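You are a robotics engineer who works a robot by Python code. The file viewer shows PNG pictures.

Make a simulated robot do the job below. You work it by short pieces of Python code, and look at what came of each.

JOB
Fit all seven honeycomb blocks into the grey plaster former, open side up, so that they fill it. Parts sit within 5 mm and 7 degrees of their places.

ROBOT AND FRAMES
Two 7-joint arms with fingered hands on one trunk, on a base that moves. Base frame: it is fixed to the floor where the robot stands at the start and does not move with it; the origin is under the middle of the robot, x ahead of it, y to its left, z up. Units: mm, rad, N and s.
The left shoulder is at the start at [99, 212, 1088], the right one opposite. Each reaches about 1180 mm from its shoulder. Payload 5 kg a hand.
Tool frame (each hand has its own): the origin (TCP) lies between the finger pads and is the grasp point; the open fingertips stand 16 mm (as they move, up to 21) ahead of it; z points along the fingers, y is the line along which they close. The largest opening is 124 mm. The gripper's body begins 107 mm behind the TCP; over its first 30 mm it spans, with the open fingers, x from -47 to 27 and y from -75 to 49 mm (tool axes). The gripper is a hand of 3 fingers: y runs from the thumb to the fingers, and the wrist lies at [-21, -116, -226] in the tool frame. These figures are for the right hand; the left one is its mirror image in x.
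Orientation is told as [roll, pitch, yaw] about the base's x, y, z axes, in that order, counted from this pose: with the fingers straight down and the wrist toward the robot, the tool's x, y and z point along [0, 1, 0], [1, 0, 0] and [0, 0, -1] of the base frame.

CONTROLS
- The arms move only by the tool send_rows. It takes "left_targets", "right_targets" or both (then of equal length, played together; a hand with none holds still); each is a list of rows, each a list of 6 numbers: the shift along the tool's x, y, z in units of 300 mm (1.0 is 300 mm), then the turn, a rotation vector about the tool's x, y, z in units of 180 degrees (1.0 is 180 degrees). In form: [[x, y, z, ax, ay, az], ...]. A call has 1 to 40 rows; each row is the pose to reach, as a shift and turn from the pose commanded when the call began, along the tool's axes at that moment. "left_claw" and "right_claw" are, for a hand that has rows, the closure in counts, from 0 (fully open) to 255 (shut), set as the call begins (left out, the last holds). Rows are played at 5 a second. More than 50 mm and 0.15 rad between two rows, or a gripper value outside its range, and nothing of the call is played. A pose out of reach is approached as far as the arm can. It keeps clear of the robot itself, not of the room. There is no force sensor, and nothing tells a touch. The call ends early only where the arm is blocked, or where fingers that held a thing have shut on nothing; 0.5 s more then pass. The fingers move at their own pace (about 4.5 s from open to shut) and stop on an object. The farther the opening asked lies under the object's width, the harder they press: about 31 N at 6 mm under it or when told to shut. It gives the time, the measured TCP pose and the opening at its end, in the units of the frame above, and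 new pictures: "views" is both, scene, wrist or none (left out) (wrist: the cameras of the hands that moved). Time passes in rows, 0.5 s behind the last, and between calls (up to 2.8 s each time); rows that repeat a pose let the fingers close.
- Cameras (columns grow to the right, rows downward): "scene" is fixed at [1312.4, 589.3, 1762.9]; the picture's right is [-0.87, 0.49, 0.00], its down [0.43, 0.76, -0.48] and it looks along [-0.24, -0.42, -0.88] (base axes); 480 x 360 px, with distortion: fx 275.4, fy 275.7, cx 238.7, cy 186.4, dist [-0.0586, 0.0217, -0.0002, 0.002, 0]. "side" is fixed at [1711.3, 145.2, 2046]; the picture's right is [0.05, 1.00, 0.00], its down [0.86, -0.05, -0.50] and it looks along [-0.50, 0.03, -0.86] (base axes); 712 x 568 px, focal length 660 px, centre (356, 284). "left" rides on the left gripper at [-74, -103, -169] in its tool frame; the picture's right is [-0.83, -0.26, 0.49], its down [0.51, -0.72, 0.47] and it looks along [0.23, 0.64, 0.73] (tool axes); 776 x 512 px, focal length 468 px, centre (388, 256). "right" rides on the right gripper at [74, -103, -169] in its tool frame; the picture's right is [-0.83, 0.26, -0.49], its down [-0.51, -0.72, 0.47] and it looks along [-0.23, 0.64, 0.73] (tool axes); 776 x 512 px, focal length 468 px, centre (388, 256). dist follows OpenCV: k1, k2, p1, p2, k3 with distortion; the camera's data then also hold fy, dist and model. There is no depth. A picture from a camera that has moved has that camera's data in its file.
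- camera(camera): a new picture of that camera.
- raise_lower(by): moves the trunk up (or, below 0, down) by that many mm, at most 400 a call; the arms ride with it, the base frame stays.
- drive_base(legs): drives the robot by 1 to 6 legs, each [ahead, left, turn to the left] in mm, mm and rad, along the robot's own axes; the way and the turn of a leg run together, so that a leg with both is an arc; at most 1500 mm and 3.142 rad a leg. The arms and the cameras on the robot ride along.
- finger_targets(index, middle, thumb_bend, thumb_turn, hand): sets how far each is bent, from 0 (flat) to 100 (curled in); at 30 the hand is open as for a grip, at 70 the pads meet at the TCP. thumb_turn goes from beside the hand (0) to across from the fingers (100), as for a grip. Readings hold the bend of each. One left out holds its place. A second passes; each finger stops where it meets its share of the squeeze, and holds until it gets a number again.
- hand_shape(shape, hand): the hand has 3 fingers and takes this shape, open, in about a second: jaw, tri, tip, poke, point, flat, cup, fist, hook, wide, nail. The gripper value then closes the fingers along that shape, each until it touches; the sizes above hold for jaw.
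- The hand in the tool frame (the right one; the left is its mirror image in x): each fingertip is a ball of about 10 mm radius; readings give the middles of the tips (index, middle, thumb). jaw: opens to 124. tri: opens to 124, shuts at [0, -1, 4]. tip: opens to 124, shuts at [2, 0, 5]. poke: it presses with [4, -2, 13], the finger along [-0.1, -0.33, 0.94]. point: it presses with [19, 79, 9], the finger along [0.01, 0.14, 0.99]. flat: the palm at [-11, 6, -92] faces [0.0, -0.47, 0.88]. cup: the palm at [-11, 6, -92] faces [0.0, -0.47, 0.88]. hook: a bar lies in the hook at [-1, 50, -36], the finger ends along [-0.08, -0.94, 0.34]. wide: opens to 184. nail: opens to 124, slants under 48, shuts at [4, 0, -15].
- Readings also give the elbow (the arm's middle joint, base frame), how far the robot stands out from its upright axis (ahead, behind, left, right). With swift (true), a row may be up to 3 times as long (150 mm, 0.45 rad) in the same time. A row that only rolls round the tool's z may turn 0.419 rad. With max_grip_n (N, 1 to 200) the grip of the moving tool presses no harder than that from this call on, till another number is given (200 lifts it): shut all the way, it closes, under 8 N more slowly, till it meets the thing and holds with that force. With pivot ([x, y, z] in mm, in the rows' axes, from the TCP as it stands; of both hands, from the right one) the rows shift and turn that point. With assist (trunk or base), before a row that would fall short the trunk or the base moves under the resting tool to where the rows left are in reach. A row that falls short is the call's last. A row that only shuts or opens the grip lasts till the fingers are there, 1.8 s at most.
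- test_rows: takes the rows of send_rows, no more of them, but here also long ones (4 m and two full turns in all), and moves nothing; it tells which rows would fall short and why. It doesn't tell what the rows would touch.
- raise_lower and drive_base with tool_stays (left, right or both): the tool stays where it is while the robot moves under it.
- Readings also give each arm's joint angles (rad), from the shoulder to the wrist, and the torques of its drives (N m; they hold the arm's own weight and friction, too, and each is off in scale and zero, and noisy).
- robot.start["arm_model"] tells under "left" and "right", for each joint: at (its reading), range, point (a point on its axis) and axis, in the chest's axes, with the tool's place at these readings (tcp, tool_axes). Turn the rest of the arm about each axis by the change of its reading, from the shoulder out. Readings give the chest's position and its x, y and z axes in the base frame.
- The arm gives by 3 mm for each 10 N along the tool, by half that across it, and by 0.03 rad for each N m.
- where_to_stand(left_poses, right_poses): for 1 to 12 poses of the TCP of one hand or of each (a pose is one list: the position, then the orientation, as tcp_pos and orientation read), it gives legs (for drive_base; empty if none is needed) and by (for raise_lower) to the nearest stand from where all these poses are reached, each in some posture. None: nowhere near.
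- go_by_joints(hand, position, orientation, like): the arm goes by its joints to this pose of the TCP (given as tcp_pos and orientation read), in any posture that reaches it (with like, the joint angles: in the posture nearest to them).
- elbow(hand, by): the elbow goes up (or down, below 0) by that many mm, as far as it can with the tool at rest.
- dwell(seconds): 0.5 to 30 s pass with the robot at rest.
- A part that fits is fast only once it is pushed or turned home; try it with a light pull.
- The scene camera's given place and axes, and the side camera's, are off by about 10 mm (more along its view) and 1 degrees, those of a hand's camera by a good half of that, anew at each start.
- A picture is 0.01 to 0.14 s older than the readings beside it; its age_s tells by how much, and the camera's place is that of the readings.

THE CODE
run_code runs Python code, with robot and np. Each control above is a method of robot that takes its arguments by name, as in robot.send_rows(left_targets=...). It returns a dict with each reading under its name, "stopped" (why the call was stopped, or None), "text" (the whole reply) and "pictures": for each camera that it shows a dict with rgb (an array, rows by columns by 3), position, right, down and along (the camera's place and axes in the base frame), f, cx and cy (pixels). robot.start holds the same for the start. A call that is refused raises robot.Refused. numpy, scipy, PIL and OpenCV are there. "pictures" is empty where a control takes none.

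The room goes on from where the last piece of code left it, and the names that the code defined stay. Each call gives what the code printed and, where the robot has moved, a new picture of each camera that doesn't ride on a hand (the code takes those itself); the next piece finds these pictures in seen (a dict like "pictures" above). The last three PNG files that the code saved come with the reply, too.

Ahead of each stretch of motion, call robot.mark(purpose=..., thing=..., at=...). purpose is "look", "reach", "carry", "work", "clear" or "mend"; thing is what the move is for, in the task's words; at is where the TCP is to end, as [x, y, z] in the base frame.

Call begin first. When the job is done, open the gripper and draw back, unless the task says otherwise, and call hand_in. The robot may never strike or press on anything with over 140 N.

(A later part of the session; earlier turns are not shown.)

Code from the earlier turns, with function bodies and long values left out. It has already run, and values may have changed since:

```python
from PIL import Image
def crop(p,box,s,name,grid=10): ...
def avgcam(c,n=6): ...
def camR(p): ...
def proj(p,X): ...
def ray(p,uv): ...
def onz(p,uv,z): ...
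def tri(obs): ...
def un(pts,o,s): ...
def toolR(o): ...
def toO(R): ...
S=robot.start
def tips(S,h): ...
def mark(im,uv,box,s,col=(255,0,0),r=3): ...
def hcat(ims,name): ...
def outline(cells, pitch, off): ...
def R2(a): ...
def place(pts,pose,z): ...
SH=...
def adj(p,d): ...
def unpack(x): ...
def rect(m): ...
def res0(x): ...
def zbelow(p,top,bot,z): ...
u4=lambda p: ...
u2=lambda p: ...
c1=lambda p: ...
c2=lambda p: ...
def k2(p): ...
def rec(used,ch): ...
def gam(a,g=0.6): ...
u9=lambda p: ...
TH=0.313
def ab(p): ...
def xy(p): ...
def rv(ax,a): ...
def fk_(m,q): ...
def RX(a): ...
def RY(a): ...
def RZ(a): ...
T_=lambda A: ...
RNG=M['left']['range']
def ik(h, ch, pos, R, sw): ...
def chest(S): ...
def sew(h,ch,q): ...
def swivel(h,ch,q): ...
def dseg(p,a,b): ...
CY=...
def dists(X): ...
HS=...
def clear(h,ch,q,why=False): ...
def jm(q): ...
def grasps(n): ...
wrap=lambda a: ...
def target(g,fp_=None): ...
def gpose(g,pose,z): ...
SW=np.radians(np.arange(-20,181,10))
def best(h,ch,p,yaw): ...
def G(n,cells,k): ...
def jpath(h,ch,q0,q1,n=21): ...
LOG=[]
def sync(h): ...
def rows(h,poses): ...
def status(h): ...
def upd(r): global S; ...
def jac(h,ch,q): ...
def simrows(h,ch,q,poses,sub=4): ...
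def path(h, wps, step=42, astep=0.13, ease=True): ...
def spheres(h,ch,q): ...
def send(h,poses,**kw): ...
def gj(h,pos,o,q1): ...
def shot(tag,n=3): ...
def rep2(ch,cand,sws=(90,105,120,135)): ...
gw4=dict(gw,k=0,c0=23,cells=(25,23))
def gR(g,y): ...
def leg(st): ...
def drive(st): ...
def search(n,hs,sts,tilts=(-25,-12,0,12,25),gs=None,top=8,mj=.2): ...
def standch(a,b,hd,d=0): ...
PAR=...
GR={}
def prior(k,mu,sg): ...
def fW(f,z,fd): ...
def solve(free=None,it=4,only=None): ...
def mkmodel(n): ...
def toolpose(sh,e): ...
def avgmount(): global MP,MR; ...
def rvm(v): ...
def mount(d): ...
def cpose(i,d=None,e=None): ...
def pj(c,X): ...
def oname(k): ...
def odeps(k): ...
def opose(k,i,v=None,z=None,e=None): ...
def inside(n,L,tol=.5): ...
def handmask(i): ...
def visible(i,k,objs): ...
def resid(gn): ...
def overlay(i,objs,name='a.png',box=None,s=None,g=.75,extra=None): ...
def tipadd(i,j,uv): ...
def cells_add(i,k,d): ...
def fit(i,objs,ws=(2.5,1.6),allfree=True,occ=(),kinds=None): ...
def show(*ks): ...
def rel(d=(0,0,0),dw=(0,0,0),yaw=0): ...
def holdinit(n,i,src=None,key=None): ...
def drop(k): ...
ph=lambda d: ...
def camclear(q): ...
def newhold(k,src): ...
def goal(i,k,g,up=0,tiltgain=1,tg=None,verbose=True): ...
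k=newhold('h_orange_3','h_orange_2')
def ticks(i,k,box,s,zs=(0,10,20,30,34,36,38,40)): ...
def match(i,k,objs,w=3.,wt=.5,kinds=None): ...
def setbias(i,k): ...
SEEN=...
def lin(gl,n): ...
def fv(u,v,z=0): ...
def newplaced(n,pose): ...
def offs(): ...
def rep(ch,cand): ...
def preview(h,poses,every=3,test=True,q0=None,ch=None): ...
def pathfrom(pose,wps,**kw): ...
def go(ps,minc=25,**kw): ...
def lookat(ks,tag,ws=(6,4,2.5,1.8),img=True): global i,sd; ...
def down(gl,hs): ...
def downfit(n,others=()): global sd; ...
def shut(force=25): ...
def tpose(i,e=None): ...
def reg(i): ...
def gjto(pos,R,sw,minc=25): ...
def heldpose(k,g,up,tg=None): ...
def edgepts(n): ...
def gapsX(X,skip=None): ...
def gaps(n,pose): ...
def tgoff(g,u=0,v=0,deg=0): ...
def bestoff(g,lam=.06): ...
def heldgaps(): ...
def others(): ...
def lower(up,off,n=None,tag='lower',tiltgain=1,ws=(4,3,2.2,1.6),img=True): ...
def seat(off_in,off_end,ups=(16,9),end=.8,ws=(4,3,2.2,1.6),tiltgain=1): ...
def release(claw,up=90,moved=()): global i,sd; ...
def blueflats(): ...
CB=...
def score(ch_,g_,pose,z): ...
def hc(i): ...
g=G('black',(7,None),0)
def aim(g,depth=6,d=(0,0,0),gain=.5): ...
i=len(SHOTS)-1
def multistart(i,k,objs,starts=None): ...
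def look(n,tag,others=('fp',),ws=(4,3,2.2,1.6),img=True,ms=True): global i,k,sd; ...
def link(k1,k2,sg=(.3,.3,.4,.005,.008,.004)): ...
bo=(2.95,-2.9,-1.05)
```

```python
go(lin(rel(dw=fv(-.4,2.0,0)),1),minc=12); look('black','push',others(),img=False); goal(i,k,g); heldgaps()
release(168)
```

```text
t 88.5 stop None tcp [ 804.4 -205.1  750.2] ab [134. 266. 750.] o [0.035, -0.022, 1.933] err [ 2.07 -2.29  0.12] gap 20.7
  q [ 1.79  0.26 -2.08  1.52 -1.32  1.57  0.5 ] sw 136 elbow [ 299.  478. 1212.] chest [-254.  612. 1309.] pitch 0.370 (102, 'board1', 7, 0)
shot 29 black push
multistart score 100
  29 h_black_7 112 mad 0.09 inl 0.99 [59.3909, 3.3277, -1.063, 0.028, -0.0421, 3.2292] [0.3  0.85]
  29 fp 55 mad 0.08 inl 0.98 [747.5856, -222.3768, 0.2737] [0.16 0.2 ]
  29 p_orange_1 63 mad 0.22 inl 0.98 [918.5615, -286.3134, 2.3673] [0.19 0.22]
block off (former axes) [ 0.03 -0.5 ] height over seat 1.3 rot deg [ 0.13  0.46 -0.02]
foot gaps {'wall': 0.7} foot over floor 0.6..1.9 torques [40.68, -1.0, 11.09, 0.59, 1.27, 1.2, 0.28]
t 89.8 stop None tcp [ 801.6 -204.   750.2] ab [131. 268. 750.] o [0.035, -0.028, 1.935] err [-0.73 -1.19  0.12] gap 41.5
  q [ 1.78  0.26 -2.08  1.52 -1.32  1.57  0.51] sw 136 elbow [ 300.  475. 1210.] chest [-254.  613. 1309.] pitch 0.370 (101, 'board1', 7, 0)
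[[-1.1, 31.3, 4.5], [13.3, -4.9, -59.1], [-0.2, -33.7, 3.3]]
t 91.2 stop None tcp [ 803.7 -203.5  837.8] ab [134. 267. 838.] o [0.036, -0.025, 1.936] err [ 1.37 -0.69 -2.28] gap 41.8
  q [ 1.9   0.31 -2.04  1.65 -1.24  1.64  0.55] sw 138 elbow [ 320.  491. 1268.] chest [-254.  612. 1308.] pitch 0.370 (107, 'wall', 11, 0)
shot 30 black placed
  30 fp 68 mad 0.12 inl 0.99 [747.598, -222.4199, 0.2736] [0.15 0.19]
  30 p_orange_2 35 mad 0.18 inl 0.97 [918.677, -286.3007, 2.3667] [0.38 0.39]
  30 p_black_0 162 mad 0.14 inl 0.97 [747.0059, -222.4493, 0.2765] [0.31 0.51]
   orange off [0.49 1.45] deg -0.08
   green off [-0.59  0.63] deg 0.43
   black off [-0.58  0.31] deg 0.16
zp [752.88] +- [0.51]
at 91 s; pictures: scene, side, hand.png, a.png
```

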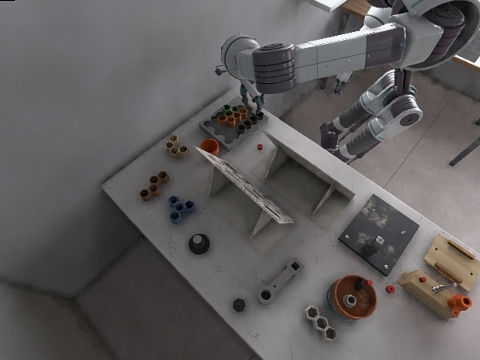

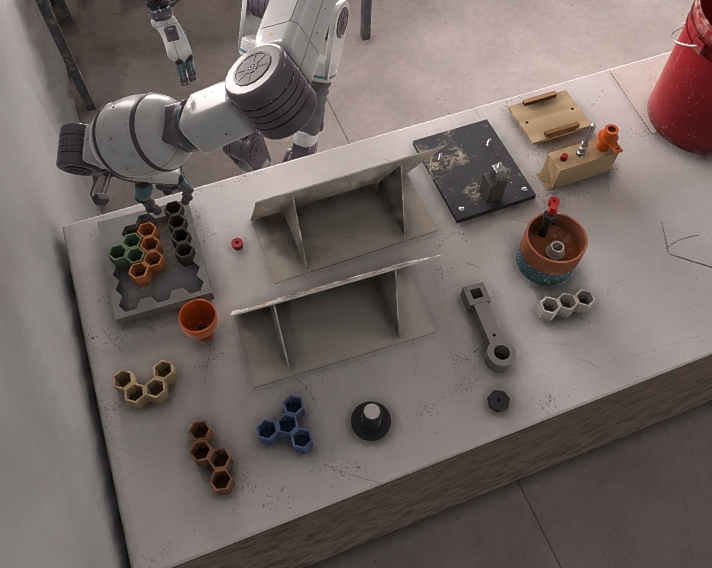

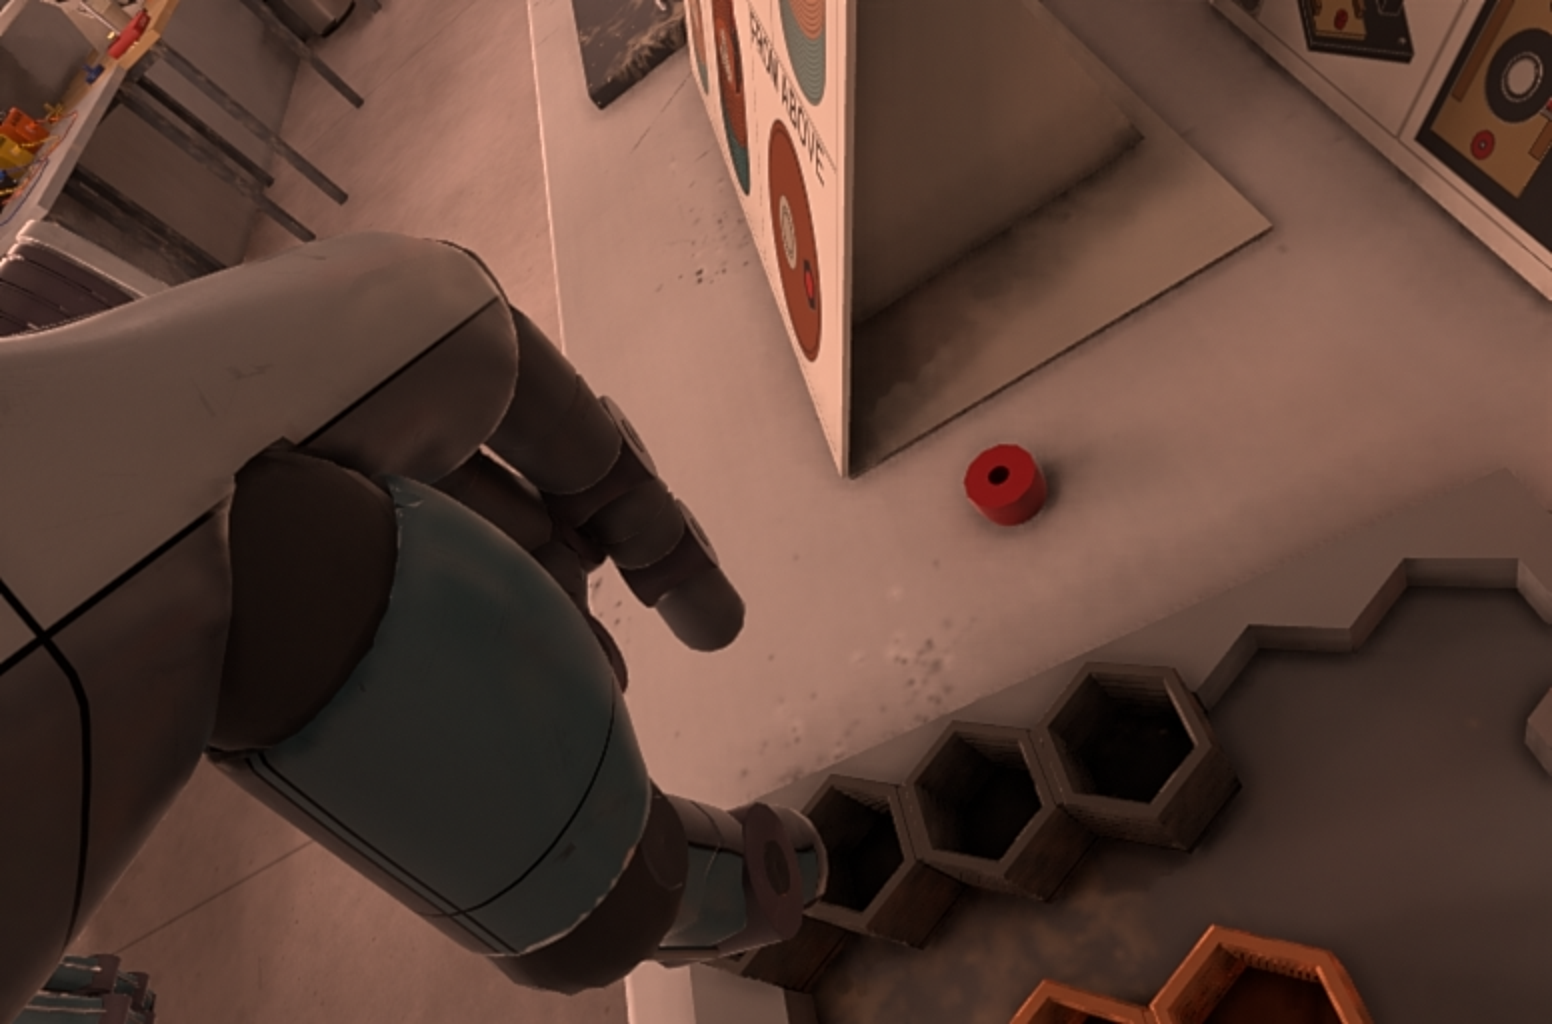

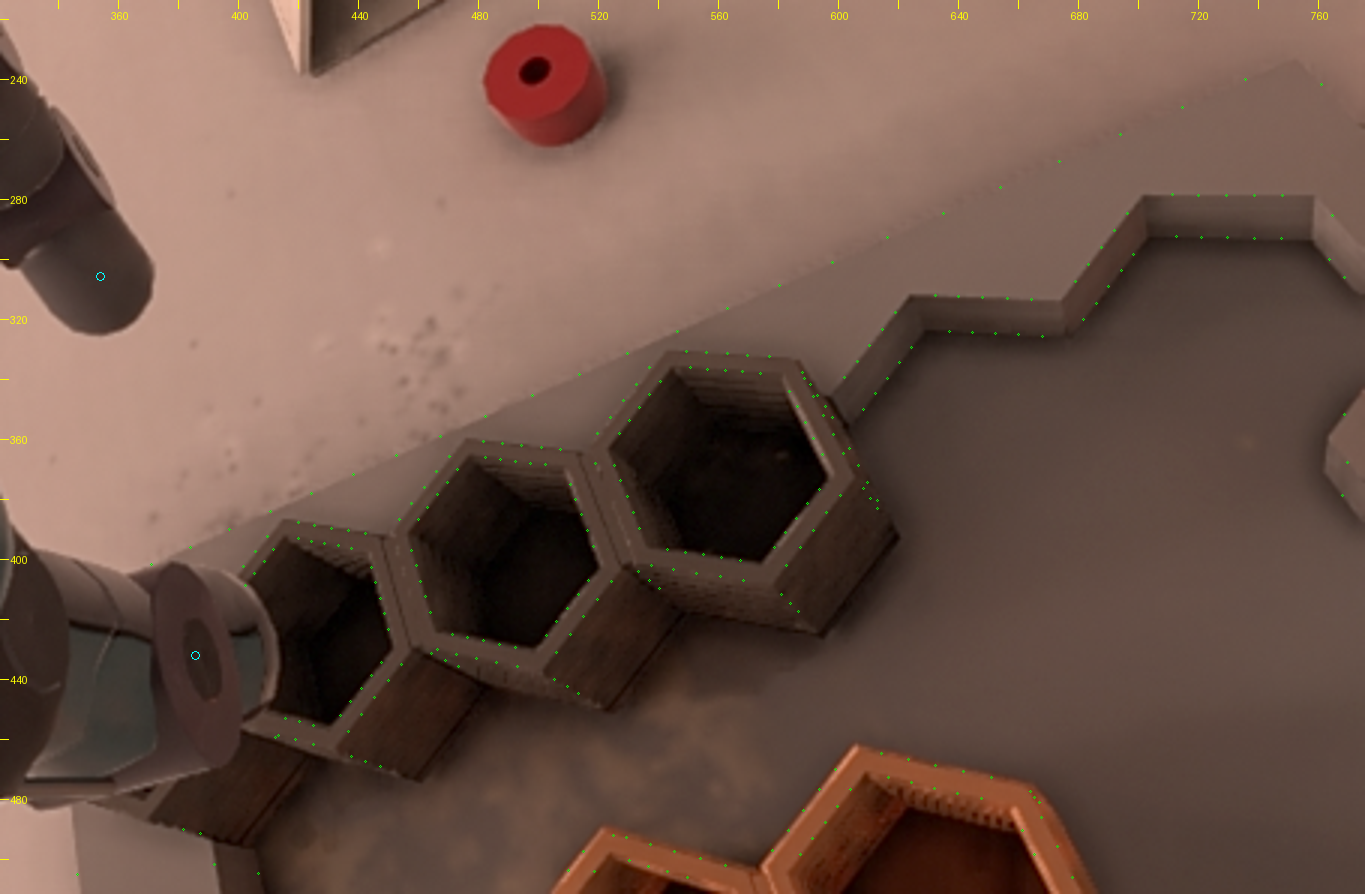

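```python
import inspect, time
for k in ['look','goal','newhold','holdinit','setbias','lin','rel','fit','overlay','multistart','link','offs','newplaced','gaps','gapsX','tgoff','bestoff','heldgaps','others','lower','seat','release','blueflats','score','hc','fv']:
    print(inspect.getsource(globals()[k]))
```

```text
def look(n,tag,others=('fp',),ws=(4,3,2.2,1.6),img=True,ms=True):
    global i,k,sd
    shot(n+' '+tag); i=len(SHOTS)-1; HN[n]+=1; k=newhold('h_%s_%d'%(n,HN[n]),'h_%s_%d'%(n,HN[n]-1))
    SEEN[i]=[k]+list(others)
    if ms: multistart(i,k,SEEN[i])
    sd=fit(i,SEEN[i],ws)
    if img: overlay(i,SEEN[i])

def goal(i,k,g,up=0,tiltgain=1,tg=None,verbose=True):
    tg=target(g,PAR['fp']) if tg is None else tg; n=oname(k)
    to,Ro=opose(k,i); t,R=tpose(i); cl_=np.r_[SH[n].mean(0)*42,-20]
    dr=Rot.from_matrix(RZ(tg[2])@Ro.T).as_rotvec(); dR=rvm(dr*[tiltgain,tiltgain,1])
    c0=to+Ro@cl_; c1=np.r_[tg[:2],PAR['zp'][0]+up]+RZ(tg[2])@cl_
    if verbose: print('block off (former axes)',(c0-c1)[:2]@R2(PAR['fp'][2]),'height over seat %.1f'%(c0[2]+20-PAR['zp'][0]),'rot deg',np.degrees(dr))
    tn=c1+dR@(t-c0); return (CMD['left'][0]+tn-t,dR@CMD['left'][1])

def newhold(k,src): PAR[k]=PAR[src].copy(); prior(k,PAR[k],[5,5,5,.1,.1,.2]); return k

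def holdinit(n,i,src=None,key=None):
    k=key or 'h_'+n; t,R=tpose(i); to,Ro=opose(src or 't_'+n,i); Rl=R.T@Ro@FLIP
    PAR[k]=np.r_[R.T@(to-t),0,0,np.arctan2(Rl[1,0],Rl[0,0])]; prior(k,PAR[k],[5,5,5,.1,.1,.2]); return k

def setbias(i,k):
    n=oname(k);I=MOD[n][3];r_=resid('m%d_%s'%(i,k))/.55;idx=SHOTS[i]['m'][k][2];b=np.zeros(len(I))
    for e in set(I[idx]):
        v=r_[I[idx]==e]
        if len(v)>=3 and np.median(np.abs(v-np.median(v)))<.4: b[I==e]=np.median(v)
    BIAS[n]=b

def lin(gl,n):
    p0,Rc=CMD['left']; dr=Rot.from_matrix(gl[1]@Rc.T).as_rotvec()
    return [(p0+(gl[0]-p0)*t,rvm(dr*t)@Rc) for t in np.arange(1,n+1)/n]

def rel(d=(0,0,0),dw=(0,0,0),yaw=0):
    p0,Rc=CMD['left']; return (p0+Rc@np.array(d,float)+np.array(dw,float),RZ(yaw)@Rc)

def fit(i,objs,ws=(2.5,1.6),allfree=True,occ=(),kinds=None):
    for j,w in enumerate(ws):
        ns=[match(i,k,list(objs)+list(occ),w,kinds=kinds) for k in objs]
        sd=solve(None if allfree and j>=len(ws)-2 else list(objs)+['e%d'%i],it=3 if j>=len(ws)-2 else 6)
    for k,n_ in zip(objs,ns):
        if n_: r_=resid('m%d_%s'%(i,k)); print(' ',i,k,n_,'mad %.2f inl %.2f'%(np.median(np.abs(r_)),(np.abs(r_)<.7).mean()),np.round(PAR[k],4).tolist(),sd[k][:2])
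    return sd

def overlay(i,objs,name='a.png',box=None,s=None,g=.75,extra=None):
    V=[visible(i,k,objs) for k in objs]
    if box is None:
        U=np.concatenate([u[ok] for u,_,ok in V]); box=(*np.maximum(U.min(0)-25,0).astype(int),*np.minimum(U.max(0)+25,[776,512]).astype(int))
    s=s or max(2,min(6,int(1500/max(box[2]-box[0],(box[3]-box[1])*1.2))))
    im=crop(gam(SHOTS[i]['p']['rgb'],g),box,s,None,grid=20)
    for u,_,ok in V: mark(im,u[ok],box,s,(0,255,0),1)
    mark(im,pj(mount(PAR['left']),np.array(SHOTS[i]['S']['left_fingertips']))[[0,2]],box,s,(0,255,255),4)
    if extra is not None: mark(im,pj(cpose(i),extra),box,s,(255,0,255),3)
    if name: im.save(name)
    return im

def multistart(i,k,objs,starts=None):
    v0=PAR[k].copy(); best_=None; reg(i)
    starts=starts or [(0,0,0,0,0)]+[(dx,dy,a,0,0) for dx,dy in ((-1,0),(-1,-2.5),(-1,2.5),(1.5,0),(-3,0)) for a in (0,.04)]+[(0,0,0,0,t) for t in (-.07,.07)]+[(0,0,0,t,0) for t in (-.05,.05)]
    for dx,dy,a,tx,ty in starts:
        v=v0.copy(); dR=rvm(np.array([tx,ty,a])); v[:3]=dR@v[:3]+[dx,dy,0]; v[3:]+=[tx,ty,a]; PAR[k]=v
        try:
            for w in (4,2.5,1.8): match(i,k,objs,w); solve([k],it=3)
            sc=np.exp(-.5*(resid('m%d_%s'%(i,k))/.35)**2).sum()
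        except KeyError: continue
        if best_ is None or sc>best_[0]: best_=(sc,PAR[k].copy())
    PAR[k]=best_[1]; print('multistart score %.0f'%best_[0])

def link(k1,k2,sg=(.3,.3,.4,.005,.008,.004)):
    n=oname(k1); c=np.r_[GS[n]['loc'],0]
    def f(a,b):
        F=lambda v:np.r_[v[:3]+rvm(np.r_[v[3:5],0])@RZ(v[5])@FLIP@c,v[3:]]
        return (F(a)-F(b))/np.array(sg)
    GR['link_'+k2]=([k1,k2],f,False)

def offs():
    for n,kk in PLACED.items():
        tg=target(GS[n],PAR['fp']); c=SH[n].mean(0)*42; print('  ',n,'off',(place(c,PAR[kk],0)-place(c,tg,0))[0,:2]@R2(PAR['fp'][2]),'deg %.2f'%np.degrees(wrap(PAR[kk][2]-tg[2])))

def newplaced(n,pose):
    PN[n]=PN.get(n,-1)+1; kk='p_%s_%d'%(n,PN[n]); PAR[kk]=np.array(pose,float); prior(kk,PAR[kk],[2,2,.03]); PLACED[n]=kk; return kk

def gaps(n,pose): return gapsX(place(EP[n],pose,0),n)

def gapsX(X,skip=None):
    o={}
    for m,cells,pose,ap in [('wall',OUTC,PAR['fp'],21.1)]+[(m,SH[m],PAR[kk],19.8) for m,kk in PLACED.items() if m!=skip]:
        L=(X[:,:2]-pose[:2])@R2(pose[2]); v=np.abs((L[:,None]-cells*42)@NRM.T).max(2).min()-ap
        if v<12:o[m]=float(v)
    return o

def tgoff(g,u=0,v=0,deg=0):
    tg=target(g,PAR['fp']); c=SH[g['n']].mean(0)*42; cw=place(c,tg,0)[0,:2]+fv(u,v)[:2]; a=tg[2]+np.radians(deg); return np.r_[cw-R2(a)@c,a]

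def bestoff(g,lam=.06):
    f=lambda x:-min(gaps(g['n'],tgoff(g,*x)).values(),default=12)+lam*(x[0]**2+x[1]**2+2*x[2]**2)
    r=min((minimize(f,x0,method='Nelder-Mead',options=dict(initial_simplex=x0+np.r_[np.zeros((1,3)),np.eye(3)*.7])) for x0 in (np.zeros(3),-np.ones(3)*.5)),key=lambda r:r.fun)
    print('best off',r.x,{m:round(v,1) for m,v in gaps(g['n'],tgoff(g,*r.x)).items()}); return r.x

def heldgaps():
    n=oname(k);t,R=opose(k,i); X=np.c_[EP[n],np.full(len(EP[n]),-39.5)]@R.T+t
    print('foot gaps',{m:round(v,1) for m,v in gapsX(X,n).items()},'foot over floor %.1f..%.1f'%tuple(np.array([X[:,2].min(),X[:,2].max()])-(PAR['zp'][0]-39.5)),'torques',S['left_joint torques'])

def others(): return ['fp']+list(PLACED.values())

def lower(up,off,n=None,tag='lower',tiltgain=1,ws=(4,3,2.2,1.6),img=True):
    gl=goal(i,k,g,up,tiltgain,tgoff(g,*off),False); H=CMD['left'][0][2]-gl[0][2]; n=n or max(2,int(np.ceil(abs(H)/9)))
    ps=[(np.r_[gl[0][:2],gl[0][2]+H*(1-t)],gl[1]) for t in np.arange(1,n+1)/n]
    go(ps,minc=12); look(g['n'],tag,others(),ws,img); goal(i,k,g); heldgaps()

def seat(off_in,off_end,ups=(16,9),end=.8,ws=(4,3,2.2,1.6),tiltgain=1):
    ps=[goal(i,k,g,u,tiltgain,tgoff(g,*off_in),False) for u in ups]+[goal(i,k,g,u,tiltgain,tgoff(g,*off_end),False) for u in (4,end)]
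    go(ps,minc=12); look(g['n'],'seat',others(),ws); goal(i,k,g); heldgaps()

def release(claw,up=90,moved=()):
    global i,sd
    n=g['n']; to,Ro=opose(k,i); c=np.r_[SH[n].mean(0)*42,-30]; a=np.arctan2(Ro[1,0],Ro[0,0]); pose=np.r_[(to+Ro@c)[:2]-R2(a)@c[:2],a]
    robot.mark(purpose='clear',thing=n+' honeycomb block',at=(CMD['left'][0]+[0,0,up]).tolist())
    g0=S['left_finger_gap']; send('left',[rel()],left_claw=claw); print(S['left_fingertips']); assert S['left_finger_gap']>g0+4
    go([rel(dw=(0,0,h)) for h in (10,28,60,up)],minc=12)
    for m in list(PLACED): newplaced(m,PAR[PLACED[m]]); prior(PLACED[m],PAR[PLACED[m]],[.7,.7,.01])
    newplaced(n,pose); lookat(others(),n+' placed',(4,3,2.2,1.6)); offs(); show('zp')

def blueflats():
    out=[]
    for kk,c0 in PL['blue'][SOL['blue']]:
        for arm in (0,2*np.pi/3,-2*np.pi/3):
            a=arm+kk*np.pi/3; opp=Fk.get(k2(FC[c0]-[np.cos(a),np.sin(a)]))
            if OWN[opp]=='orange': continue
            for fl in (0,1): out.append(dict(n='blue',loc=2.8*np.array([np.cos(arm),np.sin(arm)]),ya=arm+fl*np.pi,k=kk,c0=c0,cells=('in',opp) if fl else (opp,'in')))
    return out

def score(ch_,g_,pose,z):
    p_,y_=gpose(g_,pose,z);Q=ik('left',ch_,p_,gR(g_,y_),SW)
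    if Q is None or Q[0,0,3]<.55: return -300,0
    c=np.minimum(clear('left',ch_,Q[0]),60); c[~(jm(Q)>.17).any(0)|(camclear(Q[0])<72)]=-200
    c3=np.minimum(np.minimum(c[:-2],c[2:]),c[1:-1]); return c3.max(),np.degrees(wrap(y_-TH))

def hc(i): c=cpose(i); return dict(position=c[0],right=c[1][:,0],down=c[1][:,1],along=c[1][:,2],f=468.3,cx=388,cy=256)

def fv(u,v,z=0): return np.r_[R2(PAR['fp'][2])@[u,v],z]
at 91 s; pictures: none, as the robot has not moved
```

```python
print(SW, RNG)
for c_ in ('side','scene'):
    p_=robot.camera(camera=c_)['pictures'][c_]
    im=Image.fromarray(p_['rgb']); im.resize((im.width*2,im.height*2),Image.BICUBIC).save(c_+'.png')
print(SH)
print(CB.keys(), CB['blue'])
```

```text
[-0.35 -0.17  0.    0.17  0.35  0.52  0.7   0.87  1.05  1.22  1.4   1.57  1.75  1.92  2.09  2.27  2.44  2.62  2.79  2.97  3.14] [[-1.15  2.97]
 [-0.4   2.57]
 [-2.57  2.57]
 [ 0.03  2.51]
 [-2.86  2.86]
 [-2.01  2.01]
 [-3.    3.  ]]
{'black': array([[ 0.,  0.],
       [ 1., -0.],
       [ 2., -0.],
       [ 3., -0.]]), 'white': array([[0., 0.],
       [1., 0.],
       [2., 0.]]), 'green': array([[ 0.  ,  0.  ],
       [ 1.  , -0.  ],
       [ 0.5 ,  0.87]]), 'blue': array([[ 0.  ,  0.  ],
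       [ 1.  , -0.  ],
       [-0.5 ,  0.87],
       [-0.5 , -0.87]]), 'tan': array([[0.  , 0.  ],
       [1.  , 0.  ],
       [1.5 , 0.87],
       [1.  , 1.73]]), 'brown': array([[0.  , 0.  ],
       [1.  , 0.  ],
       [1.5 , 0.87],
       [2.5 , 0.87]]), 'orange': array([[0.  , 0.  ],
       [1.  , 0.  ],
       [1.5 , 0.87],
       [2.  , 1.73]])}
dict_keys(['blue', 'brown', 'tan', 'black', 'white']) [{'n': 'blue', 'loc': array([-1.4 ,  2.42]), 'ya': 2.0943951023931953, 'k': 1, 'c0': 9, 'cells': (10, 'in')}, {'n': 'blue', 'loc': array([-1.4 ,  2.42]), 'ya': 5.235987755982988, 'k': 1, 'c0': 9, 'cells': ('in', 10)}, {'n': 'blue', 'loc': array([-1.4 , -2.42]), 'ya': -2.0943951023931953, 'k': 1, 'c0': 9, 'cells': (3, 'in')}, {'n': 'blue', 'loc': array([-1.4 , -2.42]), 'ya': 1.0471975511965979, 'k': 1, 'c0': 9, 'cells': ('in', 3)}, {'n': 'blue', 'loc': array([2.8, 0. ]), 'ya': 0.0, 'k': 3, 'c0': 9, 'cells': (10, 'in')}, {'n': 'blue', 'loc': array([2.8, 0. ]), 'ya': 3.141592653589793, 'k': 3, 'c0': 9, 'cells': ('in', 10)}, {'n': 'blue', 'loc': array([-1.4 ,  2.42]), 'ya': 2.0943951023931953, 'k': 3, 'c0': 9, 'cells': (3, 'in')}, {'n': 'blue', 'loc': array([-1.4 ,  2.42]), 'ya': 5.235987755982988, 'k': 3, 'c0': 9, 'cells': ('in', 3)}, {'n': 'blue', 'loc': array([2.8, 0. ]), 'ya': 0.0, 'k': 5, 'c0': 9, 'cells': (3, 'in')}, {'n': 'blue', 'loc': array([2.8, 0. ]), 'ya': 3.141592653589793, 'k': 5, 'c0': 9, 'cells': ('in', 3)}, {'n': 'blue', 'loc': array([-1.4 , -2.42]), 'ya': -2.0943951023931953, 'k': 5, 'c0': 9, 'cells': (10, 'in')}, {'n': 'blue', 'loc': array([-1.4 , -2.42]), 'ya': 1.0471975511965979, 'k': 5, 'c0': 9, 'cells': ('in', 10)}]
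at 91 s; pictures: side.png, scene.png
```

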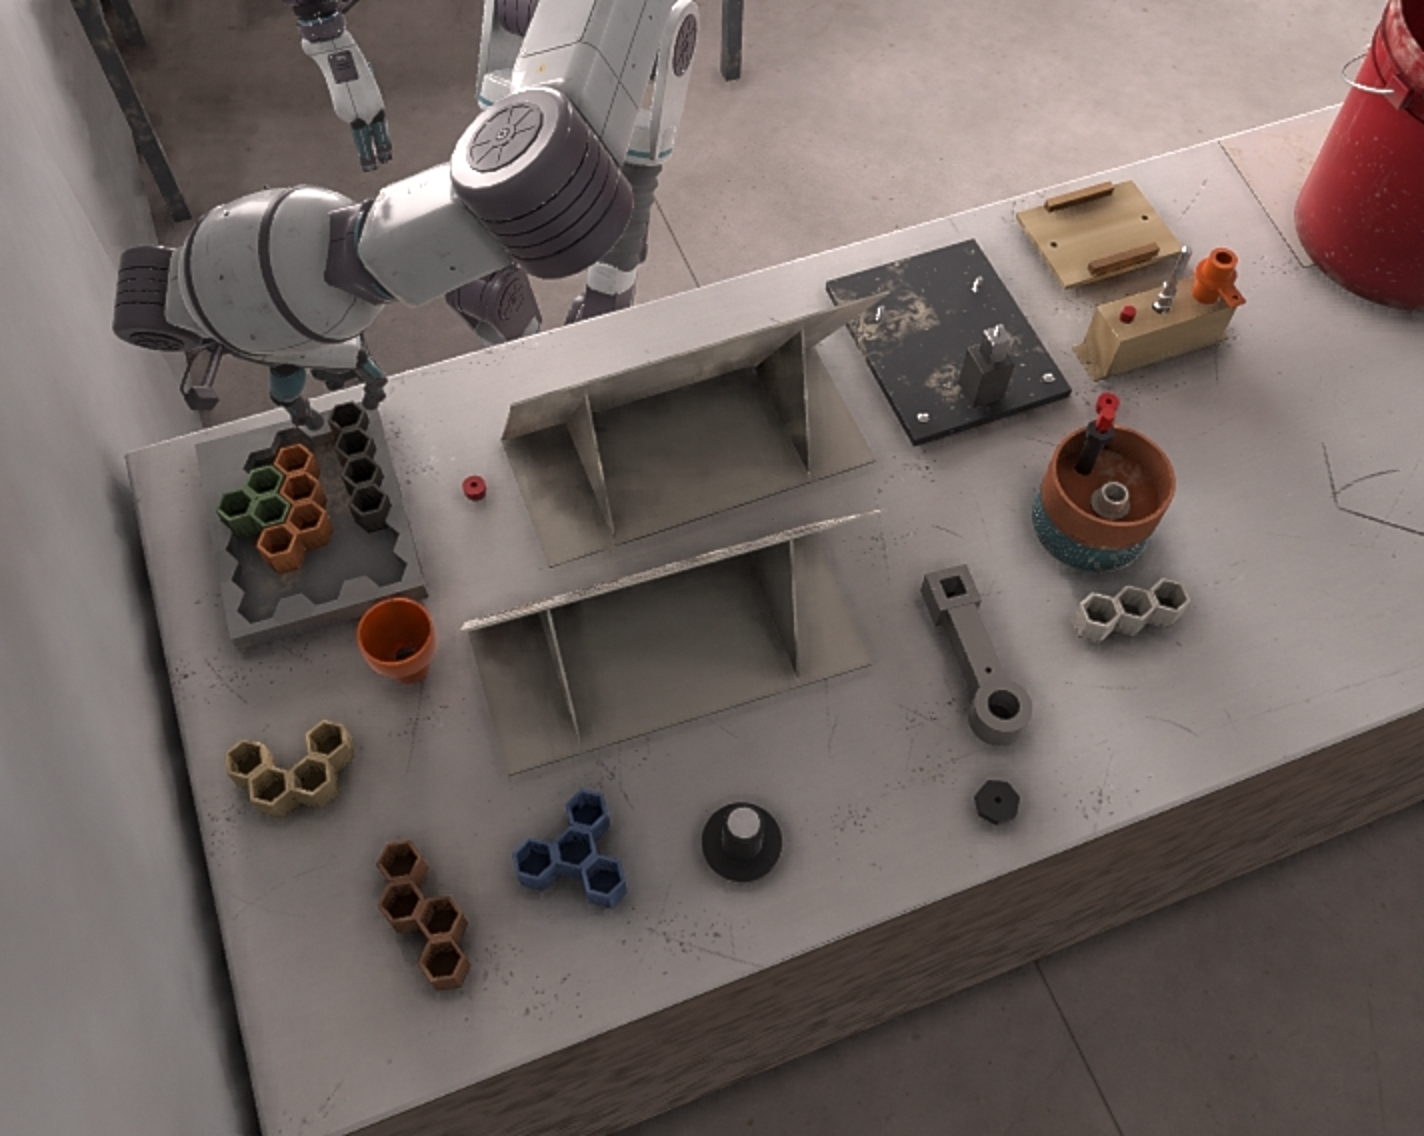

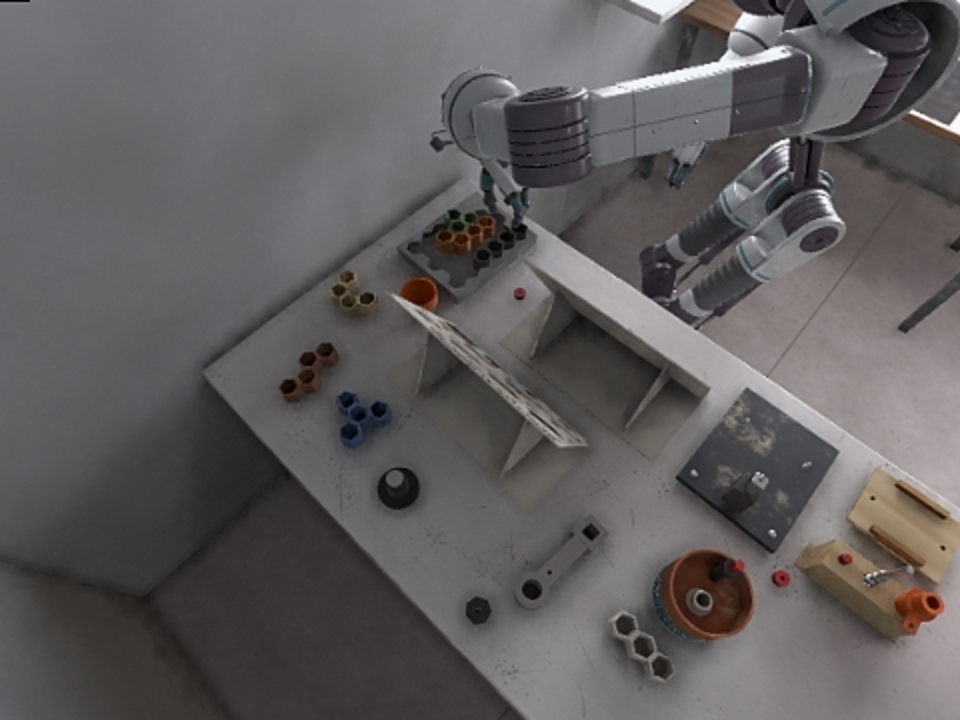

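```python
g=gw4
print(S['robot x, y, heading'], ab(S['robot x, y, heading'][:2]), S['stands out'])
for st in [(-279,637,-46.4,70),(-279,637,-46.4,130),(-279,637,-46.4,190),(-279,637,-30,70),(-279,637,-15,70),(-279,720,-46,70),(-279,720,-30,70)]:
    ch=standch(*st); print(st); rep(ch,[g])
    p_,y_=gpose(g,PAR['t_white'],737); Q=ik('left',ch,p_,gR(g,y_),SW); print('   q4',None if Q is None else Q[0,0,3])
for st in [(-279,420,-75,70),(-279,380,-80,70),(-279,340,-90,70),(-279,420,-75,130)]:
    ch=standch(*st); print(st); rep(ch,[g]+[c for c in CB['blue'] if 10 in c['cells']]+[G('brown',(10,21),4),G('brown',(16,5),1),G('brown',(21,10),1),G('tan',(17,6),3)])
print(HS,CY)
```

```text
[297.4, 20.7, -0.497] [-279.15  636.58] [719.0, 365.0, 415.0, 648.0]
(-279, 637, -46.4, 70)
white  (25, 23)   0   0  |  -98 222222222............ 22222222222222....... |  177 .......c--024444..... .......c--0244444....
   q4 0.3194830245535032
(-279, 637, -46.4, 130)
white  (25, 23)   0   0  |  -98 cc222222............2 cc222222222.........2 |  177 ........----14444.... ........----14444....
   q4 0.6556641875697906
(-279, 637, -46.4, 190)
white  (25, 23)   0   0  |  -98 ccc22222.........2222 ccc22222.........2222 |  177 .........----1444.... .........----14444...
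   q4 0.809820176777349
(-279, 637, -30, 70)
white  (25, 23)   0   0  | far |  177 ...........44444..... ...........44444.....
   q4 None
(-279, 637, -15, 70)
white  (25, 23)   0   0  | far | far
   q4 None
(-279, 720, -46, 70)
white  (25, 23)   0   0  |  -98 cc2222222............ cc2222222222......... |  177 ..................... .....................
   q4 0.7138890810521126
(-279, 720, -30, 70)
white  (25, 23)   0   0  |  -98 cc22222222........... cc2222222222......... | far
   q4 0.5572996700029327
(-279, 420, -75, 70)
white  (25, 23)   0   0  | far |  177 ....---4444.......... ....---4444..........
blue   (10, 'in') 1   0  |  144 ..................... ......012233......... |  177 ....---147........... ....---147...........
blue   ('in', 10) 1   0  |  -35 --------...........-- .....---...........-- |   -2 ..................... .....................
blue   (10, 'in') 3   0  |   24 ---------...........- .....----...........- |  177 ....---147........... ....---147...........
blue   ('in', 10) 3   0  | -155 ..--001122........... ..--0011222333....... |   -2 ..................... .....................
blue   (10, 'in') 5   0  |  -95 -------1............1 -------123..........1 |  177 ....---147........... ....---147...........
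blue   ('in', 10) 5   0  |   84 ....-----01.......... ....-----01.........5 |   -2 ..................... .....................
brown  (10, 21)   4   0  |   17 --------012.........0 .....---012.........0 |  -92 0--------............ 0---....-............
brown  (16, 5)    1   0  |   17 --------012.........0 .....---012.........0 |   87 .........555......... .........555.........
brown  (21, 10)   1   0  |   17 --------01..........- ......--01..........- |   87 .........333......... .........333.........
tan    (17, 6)    3   0  |  -65 ------3334........... -.....3334........... |   87 ..........3333....... ..........3333.......
(-279, 380, -80, 70)
white  (25, 23)   0   0  | far |  177 ...---2444........... ...---2444...........
blue   (10, 'in') 1   0  |  144 ..................... ......012334......... |  177 ...---035............ ...---035............
blue   ('in', 10) 1   0  |  -35 -------........------ ...............------ |   -2 ..................... .....................
blue   (10, 'in') 3   0  |   24 --------...........-- ....----......-....-- |  177 ...---035............ ...---035............
blue   ('in', 10) 3   0  | -155 ..--001122........... ..--00112233333...... |   -2 ..................... .....................
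blue   (10, 'in') 5   0  |  -95 ------01............. ------012............ |  177 ...---035............ ...---035............
blue   ('in', 10) 5   0  |   84 ...-----01..........1 ...-----01..........1 |   -2 ..................... .....................
brown  (10, 21)   4   0  |   17 --------12..........- .....---12..........- |  -92 10------............. 10---................
brown  (16, 5)    1   0  |   17 --------12..........- .....---12..........- |   87 ........555.......... ........555..........
brown  (21, 10)   1   0  |   17 -------01...........- .....--01...........- |   87 ........333.......... ........333..........
tan    (17, 6)    3   0  |  -65 -----1444...........- -.....444...........- |   87 ..........333........ ..........333........
(-279, 340, -90, 70)
white  (25, 23)   0   0  | far |  177 ...--244............- ...--244............-
blue   (10, 'in') 1   0  |  144 ............5........ .....001234455....... |  177 ...--03........2..... ...--03........2.....
blue   ('in', 10) 1   0  |  -35 ------..........--... -...............--... |   -2 ..................... .....................
blue   (10, 'in') 3   0  |   24 -------.........----- ....---...........--- |  177 ...--03........2..... ...--03........2.....
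blue   ('in', 10) 3   0  | far |   -2 ..................... .....................
blue   (10, 'in') 5   0  |  -95 ------01........3.... ------01........3.... |  177 ...--03........2..... ...--03........2.....
blue   ('in', 10) 5   0  |   84 .-------......66....- ...-----......66....- |   -2 ..................... .....................
brown  (10, 21)   4   0  |   17 ------01......8....-- ....--01......8....-- |  -92 211000.........6..... 211000.........61....
brown  (16, 5)    1   0  |   17 ------01......8....-- ....--01......8....-- |   87 ........5............ .......55............
brown  (21, 10)   1   0  |   17 ----0001..........--- ....0001......75...-- |   87 .......33............ .......33............
tan    (17, 6)    3   0  |  -65 -----34.........1---- --.............41---- |   87 ..................... .....................
(-279, 420, -75, 130)
white  (25, 23)   0   0  | far |  177 ....--c444........... ....--c444...........
blue   (10, 'in') 1   0  |  144 ...................43 ......0123.........43 |  177 ....---25............ ....---25............
blue   ('in', 10) 1   0  |  -35 -------........------ .....--........------ |   -2 ..................... .....................
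blue   (10, 'in') 3   0  |   24 -------..........---- ....---...........--- |  177 ....---25............ ....---25............
blue   ('in', 10) 3   0  | -155 ...---1234........... ...---12344.........1 |   -2 ..................... .....................
blue   (10, 'in') 5   0  |  -95 -------1......5443310 -------1......5443310 |  177 ....---25............ ....---25............
blue   ('in', 10) 5   0  |   84 .....---............1 .....---..........631 |   -2 ..................... .....................
brown  (10, 21)   4   0  |   17 --------0..........-- ....----0..........-- |  -92 --------............. ----................-
brown  (16, 5)    1   0  |   17 --------0..........-- ....----0..........-- |   87 .........5........... .........5...........
brown  (21, 10)   1   0  |   17 --------0..........-- ....----0..........-- |   87 .........33.......... .........33..........
tan    (17, 6)    3   0  |  -65 -----033...........-- ......33...........-- |   87 ...........333....... ...........333.......
[[  21. -116. -226.   60.]
 [  21.  -83. -182.   42.]
 [  15.  -55. -145.   38.]
 [  10.  -25. -105.   38.]
 [   5.    5.  -85.   32.]
 [ -74. -103. -169.   25.]
 [ -30.  -95. -180.   20.]
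 [   5.   35.  -50.   26.]
 [  -5.  -45.  -55.   18.]
 [ -12.  -52. -100.   24.]] {'funnel': (398, 249, 42, 795), 'pot': (507, 1055, 73, 811), 'stick': (460, 1054, 15, 870), 'post': (287, 1012, 35, 830), 'knob': (720, 521, 25, 778), 'w1': (539, 850, 32, 745), 'w2': (689, 836, 28, 745)}
at 91 s; pictures: none, as the robot has not moved
```

```python
gws=[v for k_,v in list(globals().items()) if k_.startswith('gw') and isinstance(v,dict)]
print(gws)
for st in [(-279,637,-46.4,70),(-279,637,-46.4,100),(-279,637,-46.4,130)]:
    ch=standch(*st); print(st); rep(ch,gws)
ch=chest(S)
for g_ in gws:
    p_,y_=gpose(g_,PAR['t_white'],737); Q=ik('left',ch,p_,gR(g_,y_),SW)
    if Q is None: continue
    print(g_['cells'],g_['k'],np.degrees(wrap(y_-TH)))
    if np.degrees(wrap(y_-TH))>0:
        for j in range(0,len(SW),2): print('  sw',round(np.degrees(SW[j])),Q[1,j],clear('left',ch,Q[1,j],True),camclear(Q[1,j]))
        break
```

```text
[{'n': 'white', 'loc': array([42.,  0.]), 'ya': 3.141592653589793, 'k': 3, 'c0': 25, 'cells': (23, 25)}, {'n': 'white', 'loc': array([42.,  0.]), 'ya': 0, 'k': 0, 'c0': 23, 'cells': (23, 25)}, {'n': 'white', 'loc': array([42.,  0.]), 'ya': 0, 'k': 3, 'c0': 25, 'cells': (25, 23)}, {'n': 'white', 'loc': array([42.,  0.]), 'ya': 3.141592653589793, 'k': 0, 'c0': 23, 'cells': (25, 23)}]
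(-279, 637, -46.4, 70)
white  (23, 25)   3   0  |  -98 222222222............ 22222222222222....... |   -2 ....33330----23333... ....33.......23333...
white  (23, 25)   0   0  |   81 1111111111..........1 ....111111..........1 |   -2 ....33330----23333... ....33.......23333...
white  (25, 23)   3   0  |   81 1111111111..........1 ....111111..........1 |  177 .......c--024444..... .......c--0244444....
white  (25, 23)   0   0  |  -98 222222222............ 22222222222222....... |  177 .......c--024444..... .......c--0244444....
(-279, 637, -46.4, 100)
white  (23, 25)   3   0  |  -98 222222222............ 222222222222......... |   -2 .....332------33333.. .....33......-33333..
white  (23, 25)   0   0  |   81 111111111...........1 ....11111..........11 |   -2 .....332------33333.. .....33......-33333..
white  (25, 23)   3   0  |   81 111111111...........1 ....11111..........11 |  177 .......-----34444.... .......-----34444....
white  (25, 23)   0   0  |  -98 222222222............ 222222222222......... |  177 .......-----34444.... .......-----34444....
(-279, 637, -46.4, 130)
white  (23, 25)   3   0  |  -98 cc222222............2 cc222222222.........2 |   -2 .....33.....--13333.. .....33......-13333..
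white  (23, 25)   0   0  |   81 11111111...........11 ...11111..........111 |   -2 .....33.....--13333.. .....33......-13333..
white  (25, 23)   3   0  |   81 11111111...........11 ...11111..........111 |  177 ........----14444.... ........----14444....
white  (25, 23)   0   0  |  -98 cc222222............2 cc222222222.........2 |  177 ........----14444.... ........----14444....
(23, 25) 3 -98.35205293954763
(23, 25) 0 81.64794706045238
  sw -20 [ 0.33  0.67  0.66  1.29  3.04  1.65 -1.67] (12, 'board1', 7, 0) [111.55]
  sw 0 [ 0.18  0.84  0.47  1.29 -2.95  1.64 -1.45] (16, 'pot', 15, 0) [111.55]
  sw 20 [ 0.06  1.03  0.29  1.29 -2.67  1.57 -1.24] (16, 'pot', 15, 0) [111.55]
  sw 40 [-0.03  1.23  0.09  1.29 -2.41  1.45 -1.06] (16, 'pot', 15, 0) [111.55]
  sw 60 [ 0.05  1.43 -0.28  1.29 -2.16  1.28 -0.92] (16, 'pot', 15, 0) [111.55]
  sw 80 [ 2.09  1.48 -2.6   1.29 -1.93  1.09 -0.81] (16, 'pot', 15, 0) [111.55]
  sw 100 [ 2.37  1.28  3.12  1.29 -1.69  0.88 -0.75] (16, 'pot', 15, 0) [111.55]
  sw 120 [ 2.3   1.08  2.9   1.29 -1.41  0.66 -0.76] (16, 'pot', 15, 0) [111.55]
  sw 140 [ 2.18  0.89  2.72  1.29 -1.02  0.46 -0.9 ] (16, 'pot', 15, 0) [111.55]
  sw 160 [ 2.04  0.72  2.53  1.29 -0.32  0.32 -1.35] (16, 'pot', 15, 0) [111.55]
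  sw 180 [ 1.87  0.56  2.35  1.29  0.58  0.35 -2.02] (16, 'pot', 15, 0) [111.55]
at 91 s; pictures: none, as the robot has not moved
```

```python
ch=chest(S); q0=np.array(S['left_joint angles'])
gA=dict(gws[2]); 
for tl in (-10,-6,0,6,10):
    gA['tilt']=tl; rep(ch,[gA])
gA['tilt']=0
print(S['left_fingertips'],S['left_bend'])
up=path('left',[(xy([140,290,940]),ph(92)),(xy([165,380,1040]),ph(90))])
Q=preview('left',up,2)
for g_ in (gA,gw4):
  for z in (900,950,1000):
    p_,y_=gpose(g_,PAR['t_white'],z)
    for sw in (20,40,60):
        Qs=ik('left',ch,p_,gR(g_,y_),np.radians(sw))[:,0]; Qs=Qs[jm(Qs)>.08]
        if not len(Qs): continue
        q1=Qs[np.abs(Qs-Q[-1]).sum(1).argmin()]; print(g_['ya'],z,sw,q1,end=' '); jpath('left',ch,Q[-1],q1)
```

```text
white  (25, 23)   3 -10  |   81 0000000000..........0 .....00000..........0 |  177 ........ccccc1111.... ........ccccc1111....
white  (25, 23)   3  -6  |   81 0000000000..........0 .....00000..........0 |  177 .......ccccc22222.... .......ccccc22222....
white  (25, 23)   3   0  |   81 1111111111..........1 ....111111..........1 |  177 .......c--024444..... .......c--0244444....
white  (25, 23)   3   6  |   81 12222222222.......... ....2222222.........2 |  177 ......c----23577..... ......c----235777....
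white  (25, 23)   3  10  |   81 13333333333.......... ....3333333.........3 |  177 .....c-----13578..... .....c-----135788....
[[-1.1, 31.3, 4.5], [12.7, -5.3, -57.0], [-0.2, -33.7, 3.3]] [55.0, 93.0, 56.0, 100.0]
0 [133. 270. 860.] phi 93 [ 1.93  0.32 -2.03  1.68 -1.23  1.65  0.57] sw 139 (109, 'wall', 11) jm 0.36 cam 105
2 [139. 286. 929.] phi 92 [ 2.03  0.38 -2.    1.8  -1.19  1.69  0.62] sw 141 (129, 'wall', 11) jm 0.31 cam 103
4 [149. 321. 990.] phi 91 [ 2.12  0.47 -1.97  1.92 -1.14  1.74  0.63] sw 141 (156, 'board1', 18) jm 0.26 cam 102
6 [ 162.  368. 1032.] phi 90 [ 2.19  0.58 -1.96  2.04 -1.11  1.78  0.62] sw 140 (153, 'board1', 18) jm 0.22 cam 101
7 [ 165.  380. 1040.] phi 90 [ 2.21  0.61 -1.96  2.06 -1.11  1.79  0.62] sw 139 (154, 'board1', 18) jm 0.22 cam 101
worst (109, 'wall', 11, 0) n 8 jm 0.22 cam 101
every row is in reach
0 900 20 [-0.23  1.18  0.63  1.5  -2.5   1.76 -1.26] clear (-37, 'board2', 14, 13) dev 242.0 minz 797.0
0 900 40 [ 2.39  1.79 -2.28  1.5  -2.23  1.59 -1.08] clear (48, 'board2', 18, 10) dev 213.0 minz 900.0
0 900 60 [ 1.14  1.73 -1.3   1.5  -2.    1.38 -0.95] clear (-38, 'board2', 14, 13) dev 199.0 minz 821.0
0 950 20 [ 2.79  1.92 -2.37  1.53 -2.44  1.81 -1.26] clear (101, 'board1', 18, 3) dev 247.0 minz 950.0
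0 950 40 [ 2.07  1.78 -1.93  1.53 -2.17  1.62 -1.09] clear (22, 'board2', 18, 11) dev 199.0 minz 950.0
0 950 60 [ 0.94  1.8  -1.09  1.53 -1.93  1.4  -0.98] clear (-29, 'board2', 14, 14) dev 200.0 minz 831.0
0 1000 20 [ 2.63  1.87 -2.19  1.56 -2.37  1.85 -1.27] clear (99, 'board1', 18, 3) dev 232.0 minz 1000.0
0 1000 40 [ 1.73  1.79 -1.58  1.56 -2.1   1.65 -1.11] clear (-2, 'board2', 18, 12) dev 191.0 minz 960.0
0 1000 60 [ 0.83  1.87 -0.96  1.56 -1.87  1.41 -1.01] clear (-37, 'board2', 14, 14) dev 202.0 minz 844.0
3.141592653589793 900 20 [-0.12  1.31  0.54  0.83 -1.13  1.58  1.33] clear (-32, 'board2', 14, 12) dev 217.0 minz 816.0
3.141592653589793 900 40 [-0.46  1.42  0.54  0.83 -0.81  1.46  1.25] clear (-52, 'board2', 10, 11) dev 211.0 minz 777.0
3.141592653589793 900 60 [ 1.56  1.63 -1.8   0.83 -0.48  1.37  1.13] clear (-30, 'board2', 15, 13) dev 172.0 minz 869.0
3.141592653589793 950 20 [ 2.82  1.8  -2.4   0.88 -1.1   1.61  1.38] clear (116, 'board1', 18, 3) dev 255.0 minz 950.0
3.141592653589793 950 40 [ 2.21  1.71 -2.12  0.88 -0.78  1.48  1.29] clear (56, 'board2', 18, 13) dev 195.0 minz 950.0
3.141592653589793 950 60 [ 1.03  1.69 -1.26  0.88 -0.45  1.39  1.17] clear (-28, 'board2', 14, 13) dev 177.0 minz 855.0
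3.141592653589793 1000 20 [ 2.59  1.77 -2.16  0.92 -1.06  1.64  1.43] clear (114, 'board1', 18, 3) dev 234.0 minz 1000.0
3.141592653589793 1000 40 [ 1.78  1.72 -1.67  0.92 -0.75  1.51  1.33] clear (30, 'board2', 18, 14) dev 181.0 minz 976.0
3.141592653589793 1000 60 [ 0.86  1.75 -1.08  0.92 -0.43  1.42  1.19] clear (-36, 'board2', 14, 13) dev 180.0 minz 866.0
at 91 s; pictures: scene, side
```

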